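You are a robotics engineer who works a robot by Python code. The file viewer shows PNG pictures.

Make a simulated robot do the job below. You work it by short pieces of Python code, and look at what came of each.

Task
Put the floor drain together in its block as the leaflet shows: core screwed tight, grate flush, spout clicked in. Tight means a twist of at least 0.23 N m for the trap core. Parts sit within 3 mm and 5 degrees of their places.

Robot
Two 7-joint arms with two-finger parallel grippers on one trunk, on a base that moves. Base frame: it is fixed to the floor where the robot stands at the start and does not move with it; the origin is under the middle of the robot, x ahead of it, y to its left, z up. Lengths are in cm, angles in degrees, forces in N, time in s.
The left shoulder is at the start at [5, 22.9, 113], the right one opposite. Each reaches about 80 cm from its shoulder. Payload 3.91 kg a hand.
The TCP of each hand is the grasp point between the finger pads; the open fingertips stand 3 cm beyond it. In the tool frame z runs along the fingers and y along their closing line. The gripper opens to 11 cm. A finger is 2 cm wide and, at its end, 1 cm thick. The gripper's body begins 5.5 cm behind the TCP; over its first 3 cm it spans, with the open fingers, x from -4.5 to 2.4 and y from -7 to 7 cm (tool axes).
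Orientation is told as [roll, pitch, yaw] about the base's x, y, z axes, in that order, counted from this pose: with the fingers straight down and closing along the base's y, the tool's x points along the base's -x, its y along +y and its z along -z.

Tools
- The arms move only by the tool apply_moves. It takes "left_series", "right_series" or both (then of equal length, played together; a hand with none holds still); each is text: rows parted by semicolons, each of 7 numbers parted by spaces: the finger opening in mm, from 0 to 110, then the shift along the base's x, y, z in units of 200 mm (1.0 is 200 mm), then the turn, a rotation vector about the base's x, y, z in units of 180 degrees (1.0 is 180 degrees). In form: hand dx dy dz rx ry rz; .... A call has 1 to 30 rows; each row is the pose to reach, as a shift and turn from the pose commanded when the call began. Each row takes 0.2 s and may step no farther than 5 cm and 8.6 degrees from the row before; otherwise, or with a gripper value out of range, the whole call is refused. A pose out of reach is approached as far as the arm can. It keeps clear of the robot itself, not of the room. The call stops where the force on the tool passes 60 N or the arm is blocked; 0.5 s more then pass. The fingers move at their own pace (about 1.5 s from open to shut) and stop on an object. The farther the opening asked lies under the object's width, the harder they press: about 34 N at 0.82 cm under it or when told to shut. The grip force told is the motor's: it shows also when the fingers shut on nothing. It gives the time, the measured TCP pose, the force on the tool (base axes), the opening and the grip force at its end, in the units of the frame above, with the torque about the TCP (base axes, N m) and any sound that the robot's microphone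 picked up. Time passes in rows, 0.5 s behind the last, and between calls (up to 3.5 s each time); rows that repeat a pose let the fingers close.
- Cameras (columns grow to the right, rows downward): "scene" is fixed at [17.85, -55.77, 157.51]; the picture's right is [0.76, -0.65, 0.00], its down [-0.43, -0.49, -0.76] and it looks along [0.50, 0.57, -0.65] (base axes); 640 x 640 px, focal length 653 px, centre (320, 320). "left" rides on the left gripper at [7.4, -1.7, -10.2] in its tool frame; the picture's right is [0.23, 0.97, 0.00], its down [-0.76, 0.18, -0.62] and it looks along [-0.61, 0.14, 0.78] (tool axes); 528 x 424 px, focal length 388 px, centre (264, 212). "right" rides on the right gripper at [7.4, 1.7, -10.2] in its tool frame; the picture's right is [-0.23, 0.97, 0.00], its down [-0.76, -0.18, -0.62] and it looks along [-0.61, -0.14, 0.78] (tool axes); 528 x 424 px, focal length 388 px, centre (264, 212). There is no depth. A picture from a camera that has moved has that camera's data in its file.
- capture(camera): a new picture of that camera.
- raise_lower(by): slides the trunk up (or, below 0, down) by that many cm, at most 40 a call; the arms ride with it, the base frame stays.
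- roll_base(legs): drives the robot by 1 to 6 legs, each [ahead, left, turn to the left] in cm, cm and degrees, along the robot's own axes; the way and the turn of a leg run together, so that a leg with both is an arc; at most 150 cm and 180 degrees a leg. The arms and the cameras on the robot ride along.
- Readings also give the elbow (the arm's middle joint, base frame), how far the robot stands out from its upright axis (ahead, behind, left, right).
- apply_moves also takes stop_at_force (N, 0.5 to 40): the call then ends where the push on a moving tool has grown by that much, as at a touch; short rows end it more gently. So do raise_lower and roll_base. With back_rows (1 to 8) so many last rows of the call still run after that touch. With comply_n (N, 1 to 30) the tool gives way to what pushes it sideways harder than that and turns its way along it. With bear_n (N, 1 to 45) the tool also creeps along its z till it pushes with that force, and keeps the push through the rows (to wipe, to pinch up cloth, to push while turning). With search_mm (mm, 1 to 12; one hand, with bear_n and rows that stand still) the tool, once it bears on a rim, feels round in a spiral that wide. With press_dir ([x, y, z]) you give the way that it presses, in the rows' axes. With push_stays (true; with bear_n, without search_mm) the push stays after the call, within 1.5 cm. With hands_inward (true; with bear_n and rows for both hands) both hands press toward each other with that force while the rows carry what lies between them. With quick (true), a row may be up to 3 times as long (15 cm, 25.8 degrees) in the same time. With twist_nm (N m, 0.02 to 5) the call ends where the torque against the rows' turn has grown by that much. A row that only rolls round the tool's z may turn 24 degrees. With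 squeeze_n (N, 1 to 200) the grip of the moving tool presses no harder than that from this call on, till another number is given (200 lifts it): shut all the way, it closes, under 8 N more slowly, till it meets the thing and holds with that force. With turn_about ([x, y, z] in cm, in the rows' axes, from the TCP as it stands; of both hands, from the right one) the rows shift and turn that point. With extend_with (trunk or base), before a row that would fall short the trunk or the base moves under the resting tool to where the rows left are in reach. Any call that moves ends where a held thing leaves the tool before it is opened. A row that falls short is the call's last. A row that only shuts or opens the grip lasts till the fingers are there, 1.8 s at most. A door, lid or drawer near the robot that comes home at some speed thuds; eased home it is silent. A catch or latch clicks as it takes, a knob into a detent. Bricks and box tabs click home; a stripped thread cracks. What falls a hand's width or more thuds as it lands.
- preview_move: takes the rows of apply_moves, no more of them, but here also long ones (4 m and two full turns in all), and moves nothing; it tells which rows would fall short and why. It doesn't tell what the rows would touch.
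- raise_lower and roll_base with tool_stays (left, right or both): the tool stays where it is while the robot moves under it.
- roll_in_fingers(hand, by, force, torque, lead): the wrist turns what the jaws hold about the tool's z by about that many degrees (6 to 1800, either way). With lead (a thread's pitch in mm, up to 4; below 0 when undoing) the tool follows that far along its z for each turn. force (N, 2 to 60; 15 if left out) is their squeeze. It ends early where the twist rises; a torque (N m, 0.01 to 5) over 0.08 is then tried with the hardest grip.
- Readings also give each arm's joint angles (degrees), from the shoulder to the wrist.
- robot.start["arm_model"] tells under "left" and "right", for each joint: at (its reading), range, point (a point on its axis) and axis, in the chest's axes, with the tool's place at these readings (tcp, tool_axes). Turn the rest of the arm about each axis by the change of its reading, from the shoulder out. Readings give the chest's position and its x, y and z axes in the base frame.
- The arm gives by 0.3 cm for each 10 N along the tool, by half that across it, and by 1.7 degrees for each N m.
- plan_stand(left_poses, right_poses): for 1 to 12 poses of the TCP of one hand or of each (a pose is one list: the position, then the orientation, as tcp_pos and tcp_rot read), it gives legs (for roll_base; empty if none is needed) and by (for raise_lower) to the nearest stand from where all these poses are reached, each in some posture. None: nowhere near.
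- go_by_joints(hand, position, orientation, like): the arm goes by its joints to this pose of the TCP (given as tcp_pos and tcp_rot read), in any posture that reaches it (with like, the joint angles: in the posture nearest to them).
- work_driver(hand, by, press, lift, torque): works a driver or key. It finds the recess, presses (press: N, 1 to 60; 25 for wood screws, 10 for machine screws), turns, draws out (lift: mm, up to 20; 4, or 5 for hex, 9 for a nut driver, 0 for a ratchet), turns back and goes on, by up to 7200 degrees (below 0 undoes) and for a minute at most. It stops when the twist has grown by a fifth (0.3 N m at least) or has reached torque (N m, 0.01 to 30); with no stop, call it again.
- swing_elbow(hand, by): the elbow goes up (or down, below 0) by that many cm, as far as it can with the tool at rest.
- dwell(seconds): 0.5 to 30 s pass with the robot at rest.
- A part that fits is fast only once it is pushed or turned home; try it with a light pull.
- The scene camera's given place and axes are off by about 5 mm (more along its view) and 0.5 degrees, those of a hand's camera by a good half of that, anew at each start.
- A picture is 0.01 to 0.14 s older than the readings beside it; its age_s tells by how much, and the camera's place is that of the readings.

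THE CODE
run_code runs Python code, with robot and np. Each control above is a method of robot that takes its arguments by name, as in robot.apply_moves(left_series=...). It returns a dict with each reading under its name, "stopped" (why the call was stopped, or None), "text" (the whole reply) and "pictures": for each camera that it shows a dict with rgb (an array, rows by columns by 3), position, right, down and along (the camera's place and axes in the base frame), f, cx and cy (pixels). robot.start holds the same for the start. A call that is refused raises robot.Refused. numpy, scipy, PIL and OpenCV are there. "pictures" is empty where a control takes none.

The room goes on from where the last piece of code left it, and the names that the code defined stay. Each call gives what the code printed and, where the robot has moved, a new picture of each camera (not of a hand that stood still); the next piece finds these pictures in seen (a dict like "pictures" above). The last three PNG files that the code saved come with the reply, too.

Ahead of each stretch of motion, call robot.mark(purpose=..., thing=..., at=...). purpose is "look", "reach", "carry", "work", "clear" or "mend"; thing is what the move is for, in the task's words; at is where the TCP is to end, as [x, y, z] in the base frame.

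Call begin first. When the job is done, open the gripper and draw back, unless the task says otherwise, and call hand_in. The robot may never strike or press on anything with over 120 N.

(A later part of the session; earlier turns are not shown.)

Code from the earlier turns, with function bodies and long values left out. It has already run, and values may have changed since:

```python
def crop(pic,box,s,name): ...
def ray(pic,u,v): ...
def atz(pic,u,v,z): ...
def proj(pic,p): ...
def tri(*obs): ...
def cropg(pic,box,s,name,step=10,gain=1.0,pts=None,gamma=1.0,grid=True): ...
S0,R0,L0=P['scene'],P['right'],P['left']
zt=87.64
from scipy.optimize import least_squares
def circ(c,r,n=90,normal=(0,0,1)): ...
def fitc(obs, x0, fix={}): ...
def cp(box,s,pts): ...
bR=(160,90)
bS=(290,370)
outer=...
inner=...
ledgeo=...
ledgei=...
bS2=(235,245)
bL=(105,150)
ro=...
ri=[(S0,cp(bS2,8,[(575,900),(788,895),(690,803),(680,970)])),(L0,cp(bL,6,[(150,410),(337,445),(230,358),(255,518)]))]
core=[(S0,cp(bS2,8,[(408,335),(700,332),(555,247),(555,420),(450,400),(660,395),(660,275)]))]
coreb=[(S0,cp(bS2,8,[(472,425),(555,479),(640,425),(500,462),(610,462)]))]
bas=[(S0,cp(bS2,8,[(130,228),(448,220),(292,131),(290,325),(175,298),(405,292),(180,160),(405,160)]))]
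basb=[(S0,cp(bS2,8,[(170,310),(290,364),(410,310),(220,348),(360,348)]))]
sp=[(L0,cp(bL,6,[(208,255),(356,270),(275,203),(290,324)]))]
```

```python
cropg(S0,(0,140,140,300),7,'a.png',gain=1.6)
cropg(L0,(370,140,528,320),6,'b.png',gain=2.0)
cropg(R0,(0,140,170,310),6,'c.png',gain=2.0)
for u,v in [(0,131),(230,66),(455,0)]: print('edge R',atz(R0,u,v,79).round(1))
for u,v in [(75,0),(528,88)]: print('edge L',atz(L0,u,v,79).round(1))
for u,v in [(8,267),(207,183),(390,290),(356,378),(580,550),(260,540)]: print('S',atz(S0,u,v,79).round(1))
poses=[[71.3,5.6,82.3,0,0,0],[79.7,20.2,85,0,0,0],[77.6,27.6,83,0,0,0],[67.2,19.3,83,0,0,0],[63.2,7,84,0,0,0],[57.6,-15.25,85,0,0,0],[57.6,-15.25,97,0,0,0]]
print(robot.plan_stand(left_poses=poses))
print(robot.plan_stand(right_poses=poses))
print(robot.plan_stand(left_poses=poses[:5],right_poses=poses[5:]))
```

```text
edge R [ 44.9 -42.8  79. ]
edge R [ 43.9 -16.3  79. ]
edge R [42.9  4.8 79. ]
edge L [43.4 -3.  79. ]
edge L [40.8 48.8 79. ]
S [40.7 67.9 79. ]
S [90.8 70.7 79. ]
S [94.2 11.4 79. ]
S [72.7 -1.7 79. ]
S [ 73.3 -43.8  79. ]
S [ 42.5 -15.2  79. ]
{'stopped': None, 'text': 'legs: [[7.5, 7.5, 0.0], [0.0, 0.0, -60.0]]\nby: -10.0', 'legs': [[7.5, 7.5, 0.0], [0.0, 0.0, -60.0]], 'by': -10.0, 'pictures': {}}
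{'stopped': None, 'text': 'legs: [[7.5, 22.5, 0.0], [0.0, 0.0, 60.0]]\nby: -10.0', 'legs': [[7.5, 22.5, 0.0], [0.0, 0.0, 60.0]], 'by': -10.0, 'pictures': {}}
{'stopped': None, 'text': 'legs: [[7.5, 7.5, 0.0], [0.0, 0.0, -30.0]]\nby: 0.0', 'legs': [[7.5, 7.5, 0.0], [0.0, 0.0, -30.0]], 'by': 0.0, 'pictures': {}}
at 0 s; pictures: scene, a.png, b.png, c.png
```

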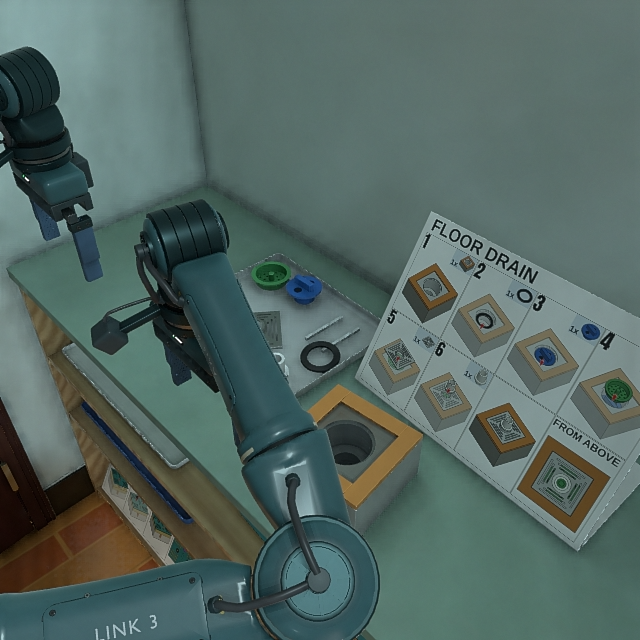

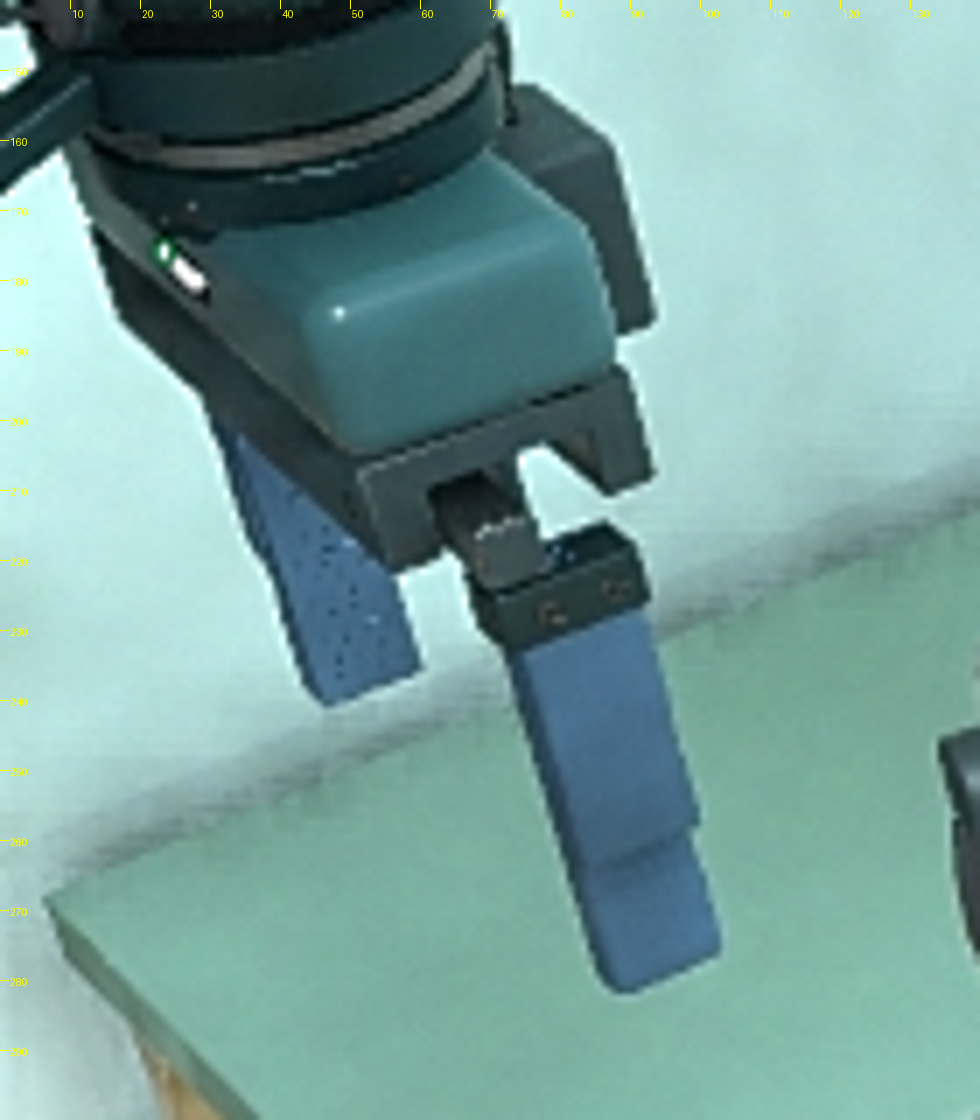

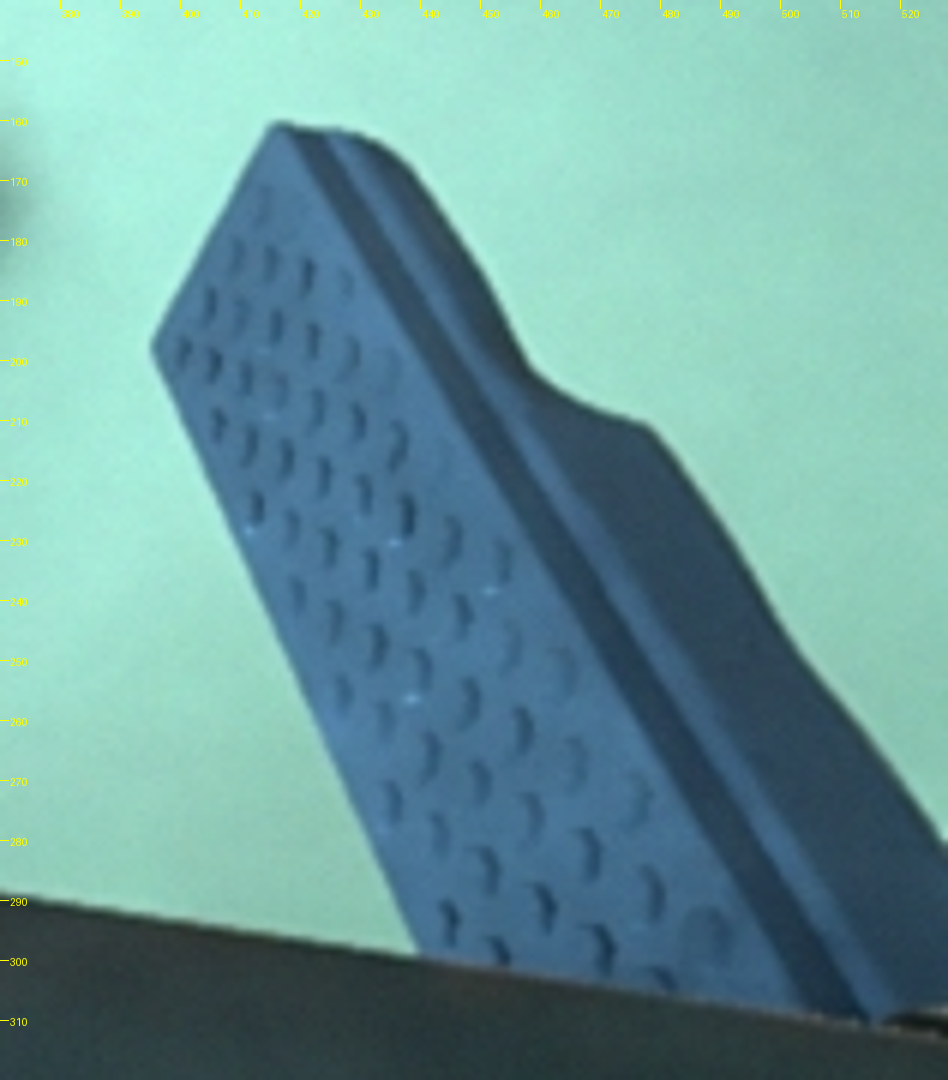

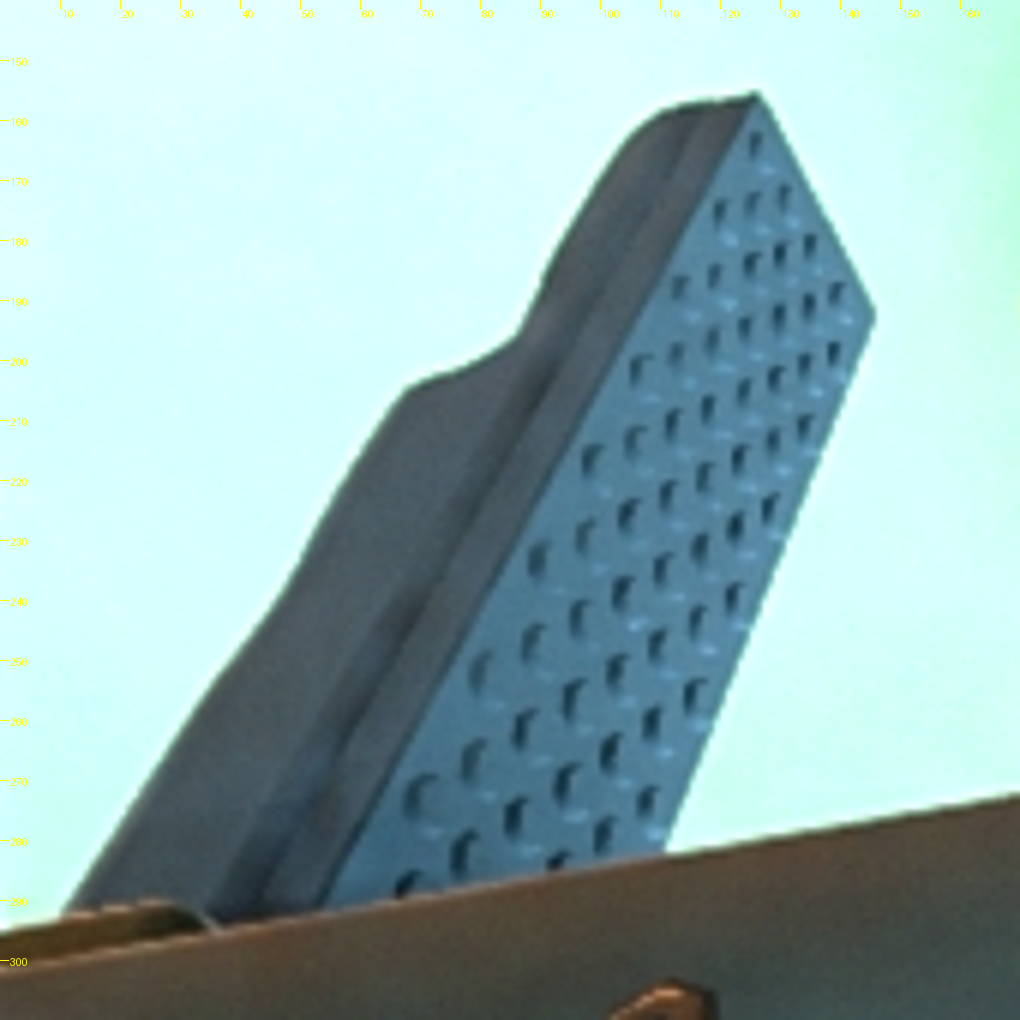

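```python
from scipy.spatial.transform import Rotation as Rot
T0=np.diag([-1.,1,-1])
def Rtool(rpy): return Rot.from_euler('xyz',rpy,degrees=True).as_matrix()@T0
def totool(st,h,p): return Rtool(st[h+'_tcp_rot']).T@(np.array(p)-st[h+'_tcp_pos'])
def rayplane_tool(st,h,pic,u,v,ax,val):
    o,d=ray(pic,u,v);R=Rtool(st[h+'_tcp_rot']);o=R.T@(o-st[h+'_tcp_pos']);d=R.T@d
    return o+d*(val-o[ax])/d[ax]
st=robot.start
for x,y in [(275,122),(335,130),(400,160),(470,260),(530,372),(650,425),(800,650),(945,840),(870,1020)]:
    print('L',rayplane_tool(st,'left',L0,370+x/6,140+y/6,0,1.0).round(2))
print('L far corner',rayplane_tool(st,'left',L0,370+150/6,140+347/6,0,-1.0).round(2))
for x,y in [(757,92),(690,102),(625,140),(560,245),(520,335),(405,388),(280,595),(65,910),(315,905)]:
    print('R',rayplane_tool(st,'right',R0,x/6,140+y/6,0,1.0).round(2))
print('R far corner',rayplane_tool(st,'right',R0,877/6,140+315/6,0,-1.0).round(2))
AM=robot.start['arm_model']
def fk(h,q):
    m=AM[h];R=np.eye(3);t=np.zeros(3);pts=[]
    for i in range(7):
        p=np.array(m['point'][i]);a=np.array(m['axis'][i]);a=a/np.linalg.norm(a)
        pts.append(R@p+t)
        Ri=Rot.from_rotvec(a*np.radians(q[i]-m['at'][i])).as_matrix()
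        t=R@(p-Ri@p)+t;R=R@Ri
    return R@np.array(m['tcp'])+t,R@np.array(m['tool_axes']).T,pts
for h in ('left','right'):
    P_=np.array(AM[h]['point']);print(h,np.linalg.norm(P_[3]-P_[1]),np.linalg.norm(P_[5]-P_[3]),np.linalg.norm(P_[5]-AM[h]['tcp']))
    best=0
    for q4 in range(2,40,2):
        q=list(AM[h]['at']);q[3]=q4;p,R,pts=fk(h,q);d=np.linalg.norm(pts[5]-pts[1]);print(q4,round(d,1),end='; ')
    print()
```

```text
L [1.   5.88 2.57]
L [1.   6.32 2.64]
L [1.   6.7  2.41]
L [1.   6.73 1.3 ]
L [1.   6.64 0.15]
L [ 1.    7.24 -0.16]
L [ 1.    7.2  -1.96]
L [ 1.    7.28 -3.18]
L [ 1.    6.22 -4.36]
L far corner [-1.    6.03  2.84]
R [ 1.   -5.36  3.42]
R [ 1.   -5.87  3.49]
R [ 1.   -6.22  3.14]
R [ 1.   -6.23  1.9 ]
R [ 1.   -6.12  0.92]
R [ 1.   -6.73  0.59]
R [ 1.   -6.67 -1.19]
R [ 1.   -6.75 -3.26]
R [ 1.   -5.38 -3.5 ]
R far corner [-1.   -5.43  3.61]
left 31.06984711903166 30.062667878949128 19.000044736789437
2 61.1; 4 61.1; 6 61.1; 8 61.1; 10 61.1; 12 61.1; 14 61.0; 16 61.0; 18 60.9; 20 60.8; 22 60.6; 24 60.5; 26 60.3; 28 60.2; 30 60.0; 32 59.7; 34 59.5; 36 59.3; 38 59.0; 
right 31.069308006455508 30.06872295259644 19.000002631578763
2 61.1; 4 61.1; 6 61.1; 8 61.1; 10 61.1; 12 61.1; 14 61.0; 16 61.0; 18 60.9; 20 60.8; 22 60.6; 24 60.5; 26 60.3; 28 60.2; 30 60.0; 32 59.7; 34 59.5; 36 59.3; 38 59.0;
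at 0 s; pictures: none, as the robot has not moved
```

```python
def ps(**k):
    r=robot.plan_stand(**k);return r.get('legs'),r.get('by')
for x in (70,75,80,85,90,95,100,110):
    print(x,ps(left_poses=[[x,22,85,0,0,0]]),ps(left_poses=[[x,22,85,0,0,0]],right_poses=[[x,-22,85,0,0,0]]))
cropg(S0,(0,250,280,640),3.5,'a.png',gain=2.0,step=20)
cropg(R0,(0,0,300,140),4,'b.png',gain=1.5,step=20)
cropg(L0,(200,0,528,110),4,'c.png',gain=1.5,step=20)
```

```text
70 ([[7.5, 0.0, 0.0], [0.0, 0.0, -30.0]], 0.0) ([[7.5, 0.0, 0.0]], -10.0)
75 ([[7.5, 0.0, 0.0], [0.0, 0.0, -60.0]], 0.0) (None, None)
80 ([[7.5, 7.5, 0.0], [0.0, 0.0, -60.0]], -10.0) (None, None)
85 ([[7.5, 7.5, 0.0], [0.0, 0.0, -60.0]], -10.0) (None, None)
90 (None, None) (None, None)
95 (None, None) (None, None)
100 (None, None) (None, None)
110 (None, None) (None, None)
at 0 s; pictures: scene, a.png, b.png, c.png
```

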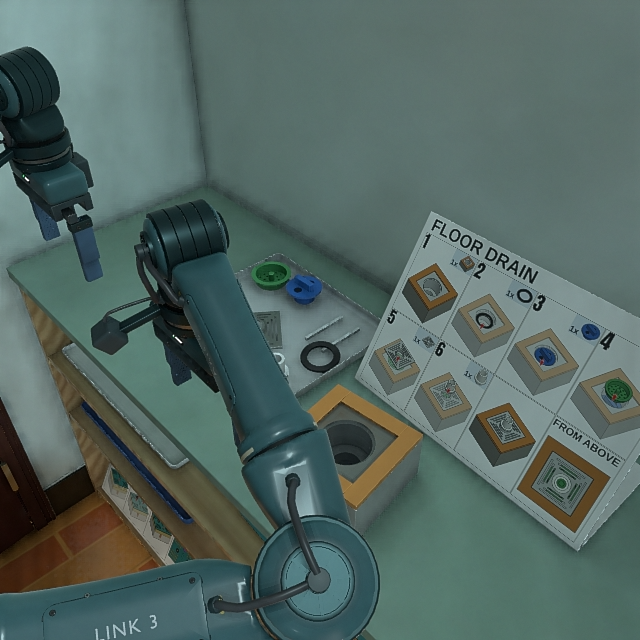

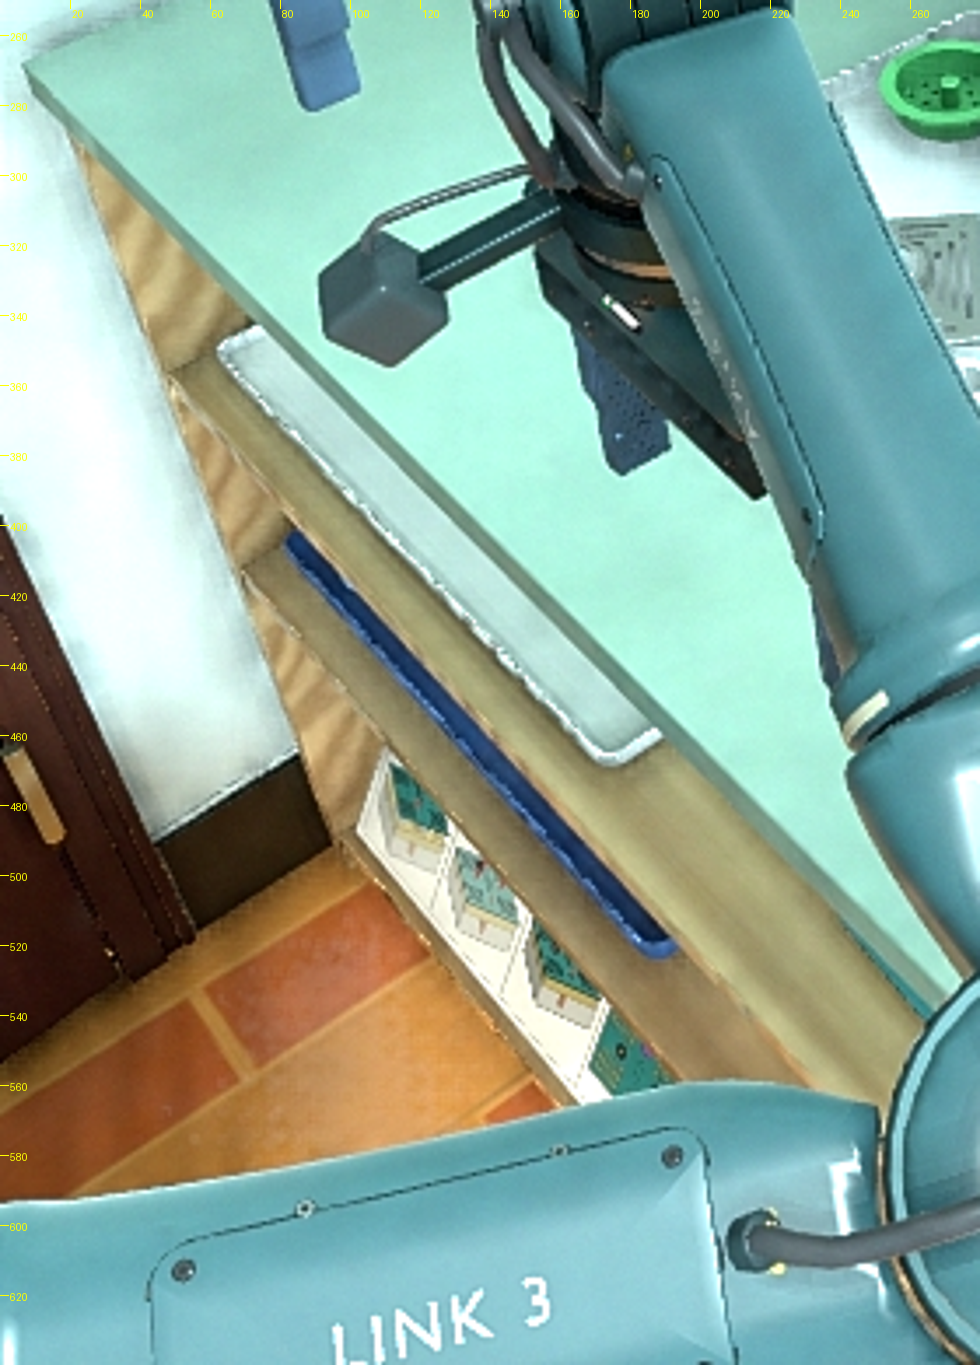

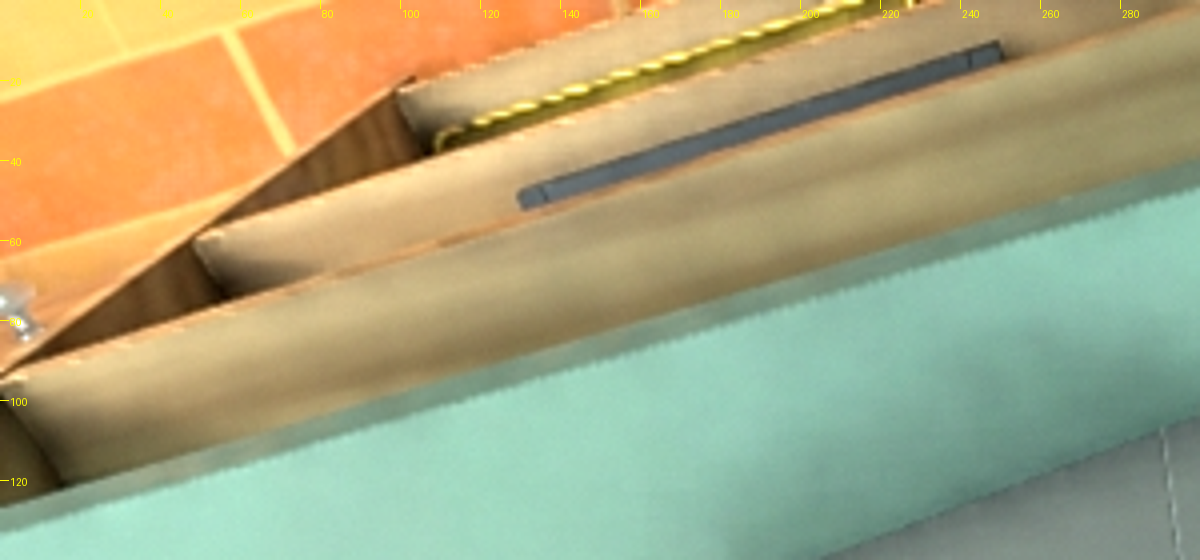

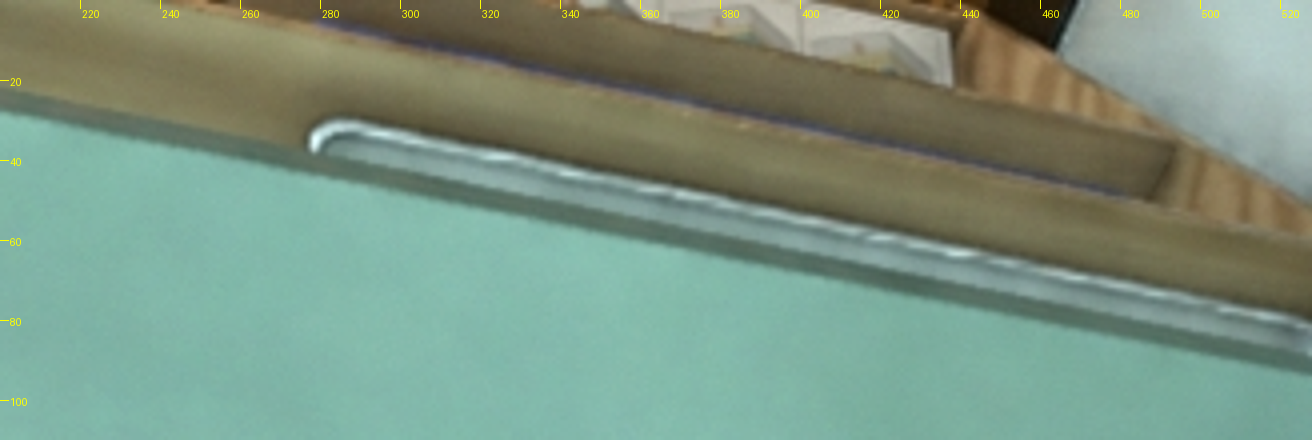

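```python
def ik(h,p,R,q0,w=0.01):
    m=AM[h];lo=np.array(m['range'])[:,0]+2;hi=np.array(m['range'])[:,1]-2
    def res(q):
        pp,RR,_=fk(h,q)
        return np.r_[pp-p,20*Rot.from_matrix(RR@R.T).as_rotvec(),w*(q-q0)*0.1]
    s=least_squares(res,np.clip(q0,lo,hi),bounds=(lo,hi))
    return s.x.round(1),round(float(np.linalg.norm(s.fun[:6])),2)
def Rz(a): return Rot.from_euler('z',a,degrees=True).as_matrix()
def chk(h,stand,p,yaw,q0=None,zc=113):
    Rb=Rz(stand[2]);pc=Rb.T@(np.array(p)-[stand[0],stand[1],zc]);R=Rb.T@Rtool([0,0,yaw])
    q,e=ik(h,pc,R,np.array(q0 if q0 is not None else AM[h]['at']))
    el=Rb@fk(h,q)[2][3]+[stand[0],stand[1],zc]
    return q,e,el.round(0)
stand=(7.5,7.5,-30)
for n,p,y in [('ring',[71.3,5.6,82.3],15),('core',[79.7,20.2,85],90),('core',[79.7,20.2,85],-90),('core up',[79.7,20.2,96],-90),('bask',[77.6,27.6,83],0),('grate',[67.2,19.3,83],0),('spout',[63.2,7,84],0),('blk',[57.6,-15.25,85],0),('blk',[57.6,-15.25,85],-40),('blk',[57.6,-15.25,85],-90),('blk up',[57.6,-15.25,98],-30)]:
    print(n,y,*chk('left',stand,p,y))
for y in (0,-30,-60):
    print(y,ps(left_poses=[[79.7,20.2,85,0,0,0],[57.6,-15.25,85,0,0,y]]),ps(left_poses=[[79.7,20.2,85,0,0,0],[57.6,-15.25,85,0,0,y]],right_poses=[[52,-22,92,0,0,-30]]))
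BL=atz(S0,354.8,377,79);BR=atz(S0,578,551,79);print(BL,BR)
for z in (95,100,103,105,107):
    p=atz(S0,431,211,z);print(z,p.round(1),np.linalg.norm(p-BL).round(1),((p-BL)@(BR-BL)/np.linalg.norm(BR-BL)).round(1))
# core bar direction
for x,y in [(478,255),(515,235),(625,305),(592,322)]: print(atz(S0,235+x/8,245+y/8,83.5).round(2))
```

```text
ring 15 [  80.    40.8  -95.3   67.2  -92.5   76.2 -108. ] 0.0 [ 54.  29. 109.]
core 90 [ 82.   48.6 -94.5  48.2 -86.9  78.7 -60.5] 0.0 [ 53.  33. 110.]
core -90 [ 108.8   52.5 -145.    90.  -114.6   43.9 -170. ] 12.68 [ 52.  36. 118.]
core up -90 [ 124.2   53.9 -145.    96.7 -106.8   56.8 -170. ] 14.73 [ 50.  38. 122.]
bask 0 [  79.    60.2  -94.6   57.1  -86.9   75.2 -153.2] 0.0 [ 51.  39. 110.]
grate 0 [  80.6   66.6  -97.5   91.   -94.2   74.  -124.7] 0.0 [ 49.  42. 110.]
spout 0 [  81.1   51.3  -95.7   93.1  -96.4   77.8 -107.2] 0.0 [ 53.  34. 110.]
blk 0 [ 83.2  12.7 -96.1  65.3 -93.   80.4 -96.9] 0.0 [ 52.  14. 109.]
blk -40 [  83.4   12.7  -96.5   65.3  -92.6   80.1 -136.8] 0.0 [ 52.  14. 109.]
blk -90 [  92.2   13.9 -110.8   76.8  -90.    69.1 -170. ] 3.63 [ 53.  14. 113.]
blk up -30 [  95.    13.8  -90.7   67.6  -85.7   92.3 -126.2] 0.0 [ 52.  14. 116.]
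0 ([[7.5, 7.5, 0.0], [0.0, 0.0, -60.0]], -10.0) ([[7.5, 0.0, 0.0], [0.0, 0.0, -30.0]], 0.0)
-30 ([[7.5, 7.5, 0.0], [0.0, 0.0, -60.0]], -10.0) ([[7.5, 0.0, 0.0], [0.0, 0.0, -30.0]], 0.0)
-60 ([[7.5, 7.5, 0.0], [0.0, 0.0, -60.0]], -10.0) ([[7.5, 0.0, 0.0], [0.0, 0.0, -30.0]], 0.0)
[72.69309379 -1.39845909 79.        ] [ 72.98432653 -43.68714414  79.        ]
95 [101.1   9.3  95. ] 34.3 -10.5
100 [ 94.4   4.1 100. ] 30.7 -5.3
103 [ 90.4   1.  103. ] 29.9 -2.2
105 [ 87.8  -1.1 105. ] 30.1 -0.2
107 [ 85.1  -3.2 107. ] 30.7 1.9
[79.07 22.16 83.5 ]
[80.23 22.2  83.5 ]
[80.43 18.41 83.5 ]
[79.43 18.41 83.5 ]
at 0 s; pictures: scene
```

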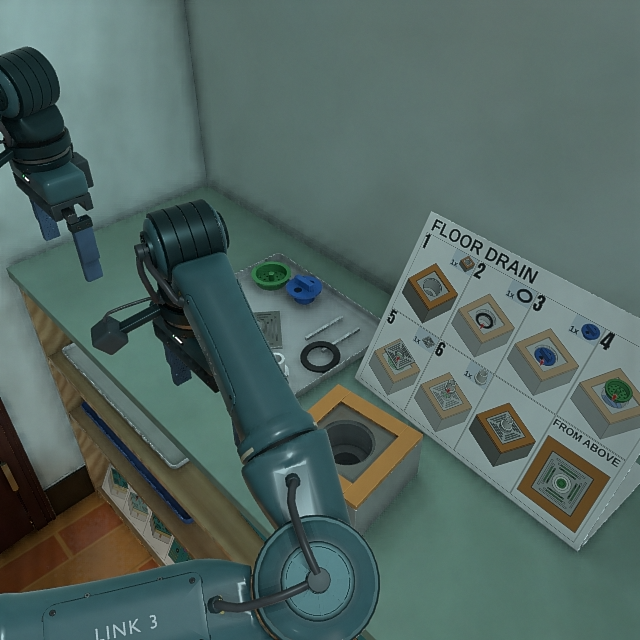

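```python
th=np.radians(-30);V=np.array([[np.sin(th)/th,-(1-np.cos(th))/th],[(1-np.cos(th))/th,np.sin(th)/th]])
al=np.linalg.solve(V,[7.2,4.0]);print(al)
robot.mark(purpose='reach',thing='seal ring',at=[48.4,-1.4,114])
r=robot.roll_base(legs=[[float(al[0]),float(al[1]),-30]])
print(r['text']); st1=r
```

```text
[5.98755249 5.79315006]
t: 2.0
left_tcp_pos: [48.49, -1.24, 113.98]
left_tcp_rot: [0.0, -0.1, -29.8]
left_wrist_force: [-0.7, 0.0, 0.0]
left_ft_torque: [0.01, 0.0, -0.01]
left_gripper_width: 11.01
left_finger_force: 0.0
left_joint angles: [110.3, 41.3, -76.8, 106.9, -66.5, 110.0, -108.4]
left_elbow: [52.31, 26.32, 122.17]
right_tcp_pos: [35.71, -26.31, 107.6]
right_tcp_rot: [0.1, 0.1, -29.8]
right_wrist_force: [0.3, -0.1, 1.0]
right_ft_torque: [0.03, -0.02, -0.03]
right_gripper_width: 10.99
right_finger_force: 0.1
right_joint angles: [89.3, 32.5, -63.2, 108.3, -81.7, 115.2, -102.4]
right_elbow: [16.1, -45.1, 113.51]
trunk travel left (down, up): [-35.0, 15.3]
robot x, y, heading: [7.24, 4.03, -29.8]
stands out: [44.3, 29.5, 48.4, 44.9]
chest position: [7.08, 4.06, 113.02]
chest axes: [[0.8675, -0.4974, 0.0004], [0.4974, 0.8675, 0.0001], [-0.0004, 0.0002, 1.0]]
at 2 s; pictures: scene, right, left
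```

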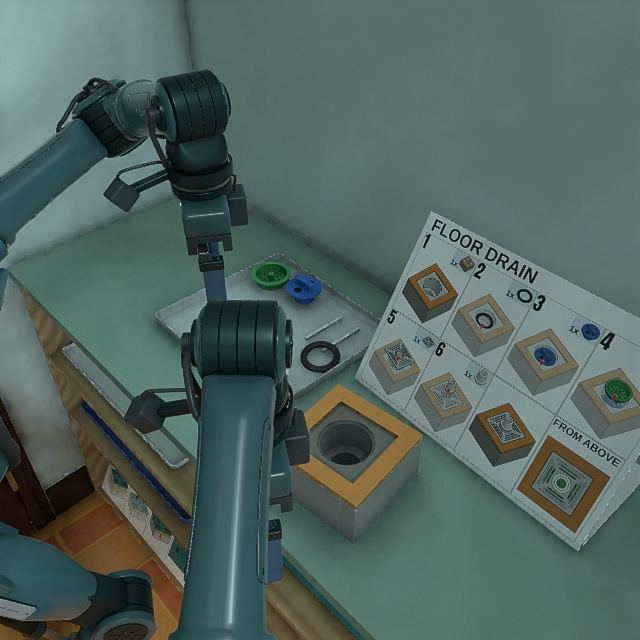

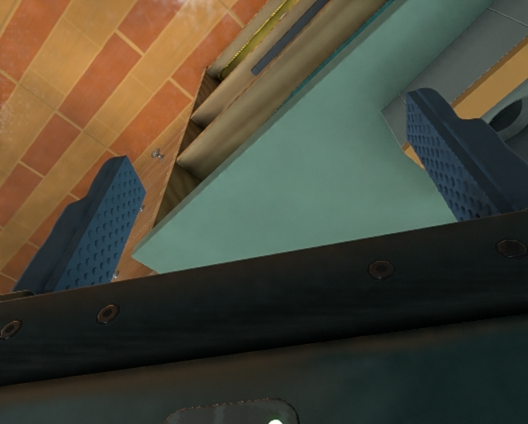

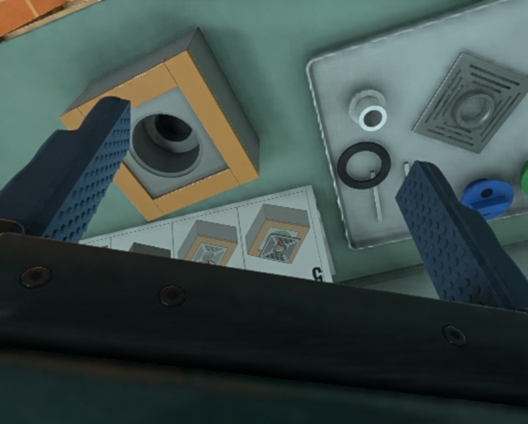

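```python
S1,L1,R1=seen['scene'],seen['left'],seen['right']
cropg(L1,(50,15,280,235),5.5,'a.png',gain=1.4)
cropg(L1,(325,40,528,230),6,'b.png',gain=1.4)
cropg(S1,(280,370,440,550),7,'c.png',gain=1.5)
```

```text
at 2 s; pictures: a.png, b.png, c.png
```

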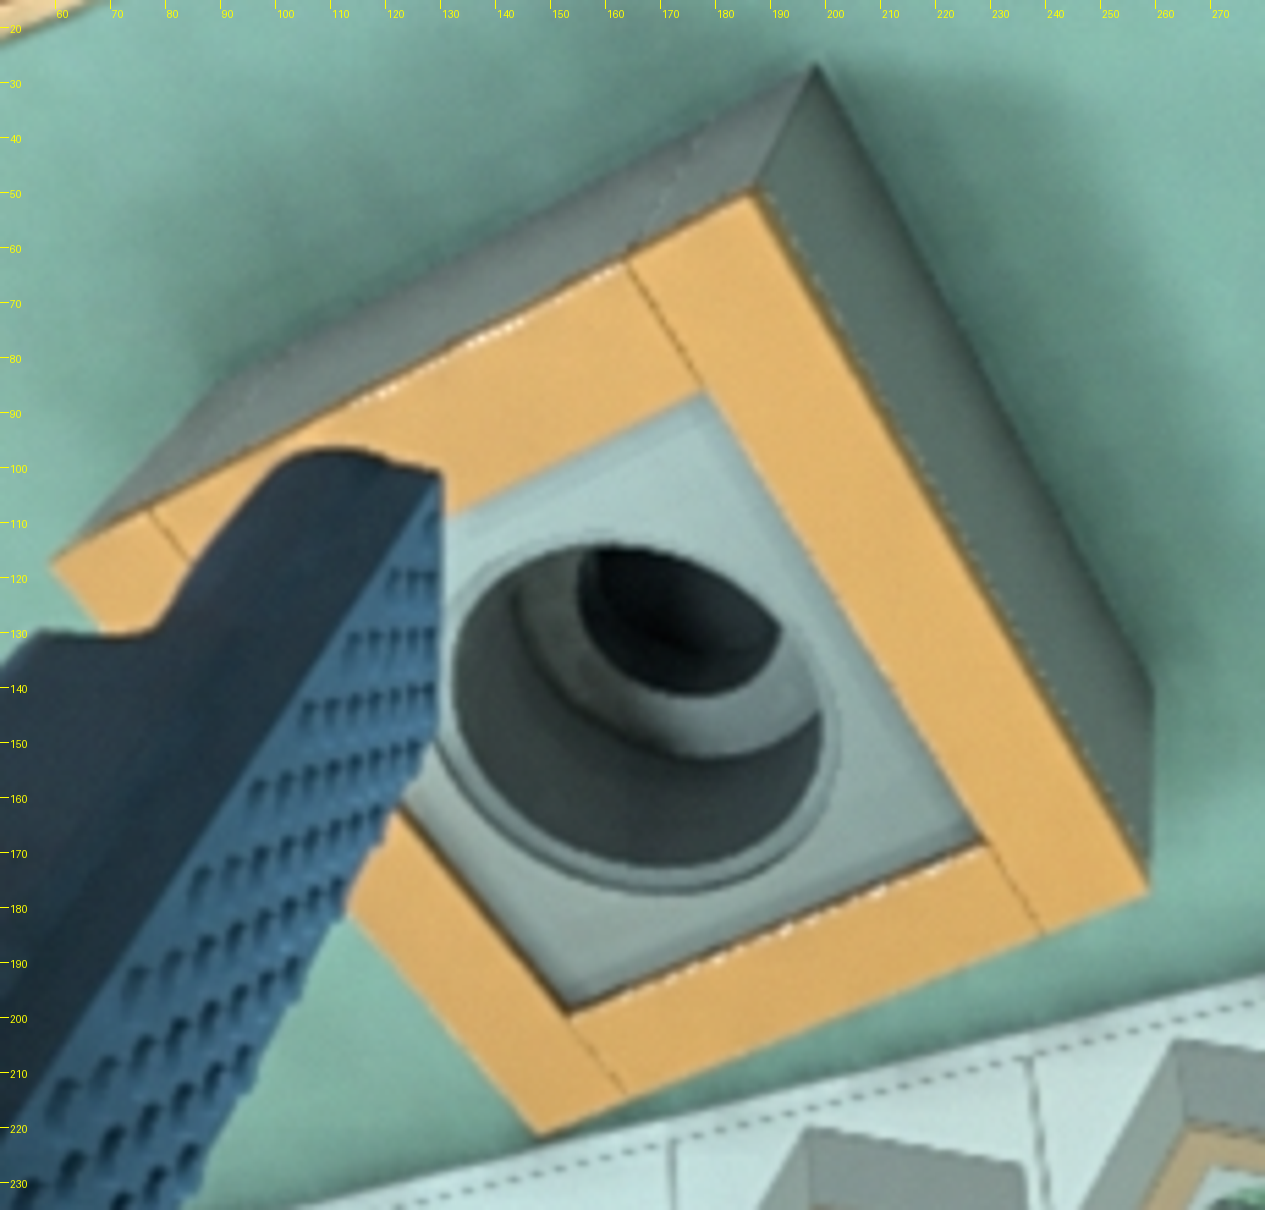

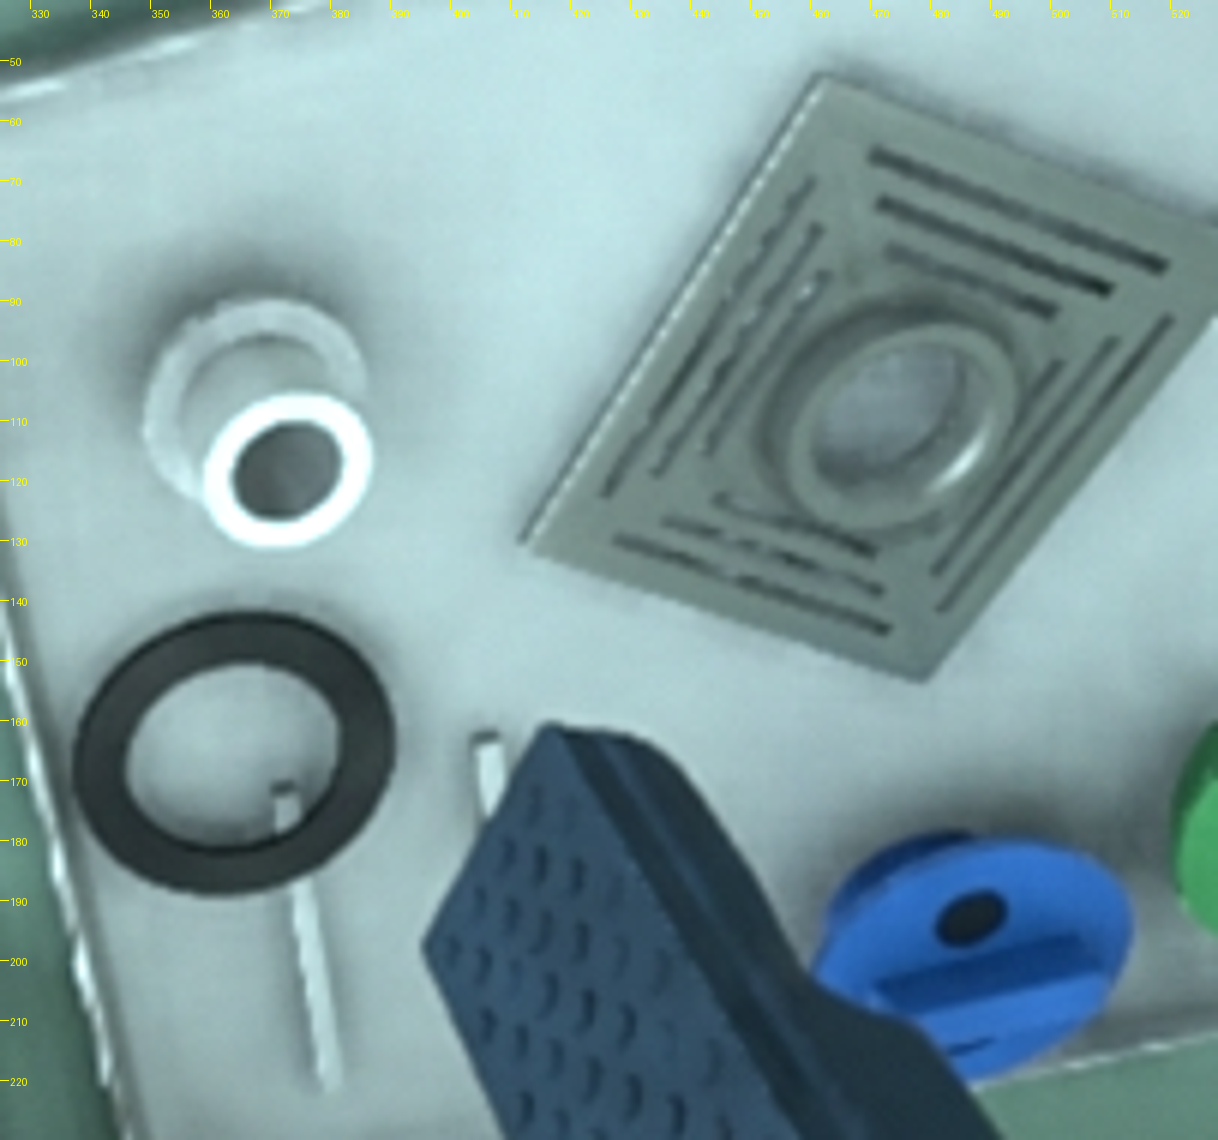

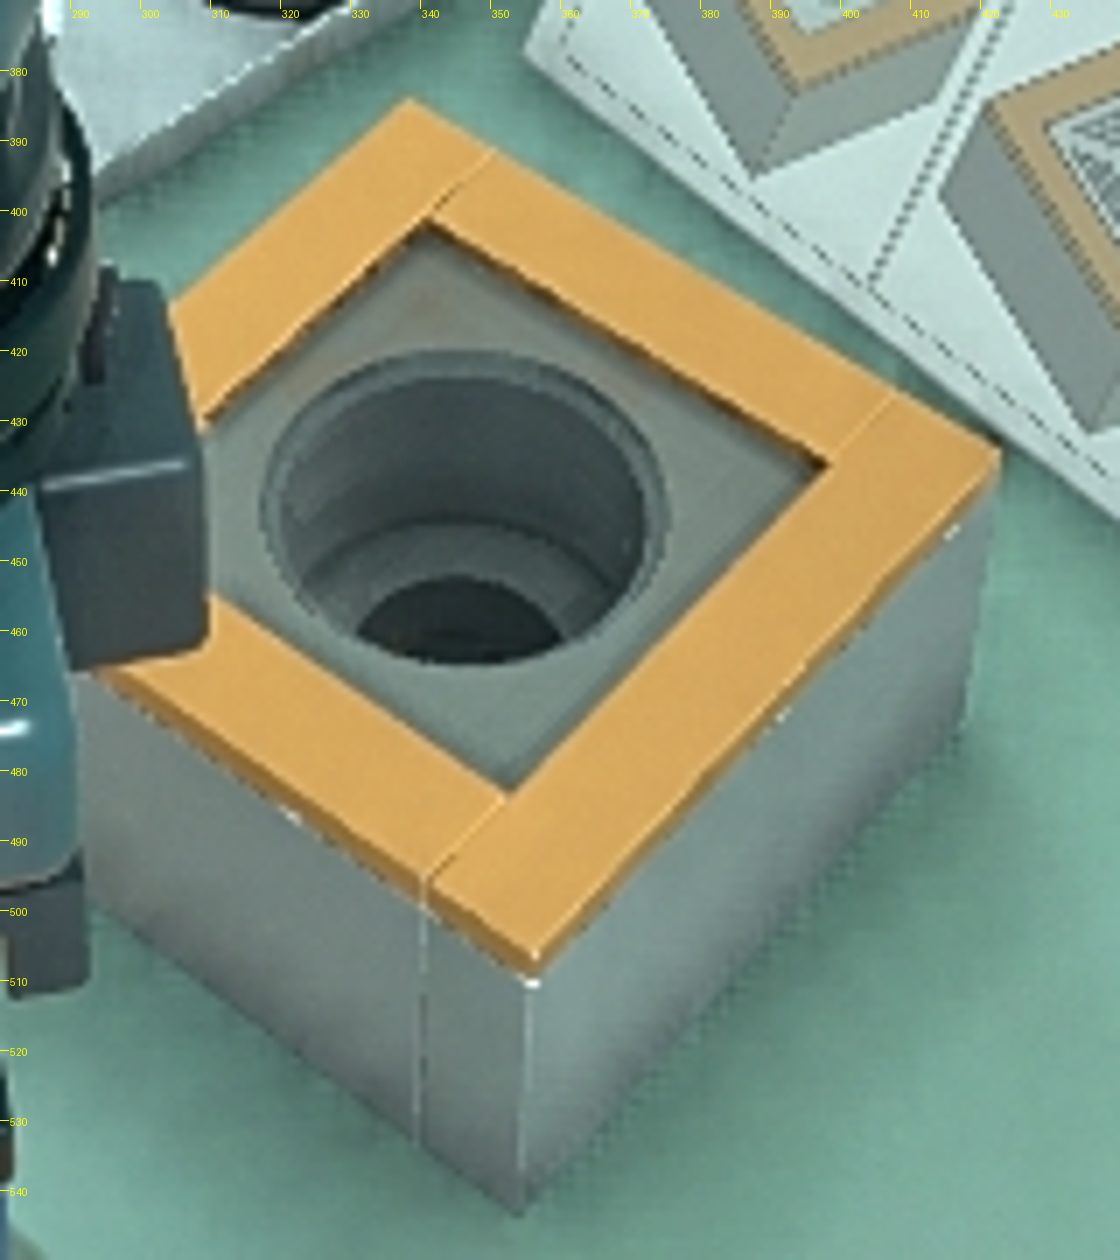

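```python
def camrel(st,h,pic):
    R=Rtool(st[h+'_tcp_rot']);return (R.T@(pic['position']-np.array(st[h+'_tcp_pos']))).round(2),(R.T@pic['right']).round(4),(R.T@pic['along']).round(4)
print(camrel(robot.start,'left',L0),camrel(st1,'left',L1),camrel(robot.start,'right',R0),camrel(st1,'right',R1),sep='\n')
cropg(L0,(85,85,150,165),12,'a.png',gain=2.5,step=5)
cropg(L0,(385,150,450,215),12,'b.png',gain=2.0,step=5)
cropg(R0,(395,75,460,150),12,'c.png',gain=2.5,step=5)
```

```text
(array([  7.19,  -1.53, -10.31]), array([2.272e-01, 9.739e-01, 8.000e-04]), array([-0.6064,  0.1408,  0.7827]))
(array([  7.52,  -1.65, -10.3 ]), array([ 0.2281,  0.9737, -0.001 ]), array([-0.607 ,  0.143 ,  0.7817]))
(array([  7.46,   1.76, -10.15]), array([-0.2277,  0.9737, -0.0034]), array([-0.6077, -0.1393,  0.7819]))
(array([  7.45,   1.77, -10.26]), array([-2.260e-01,  9.741e-01,  2.000e-04]), array([-0.6101, -0.1418,  0.7794]))
at 2 s; pictures: a.png, b.png, c.png
```

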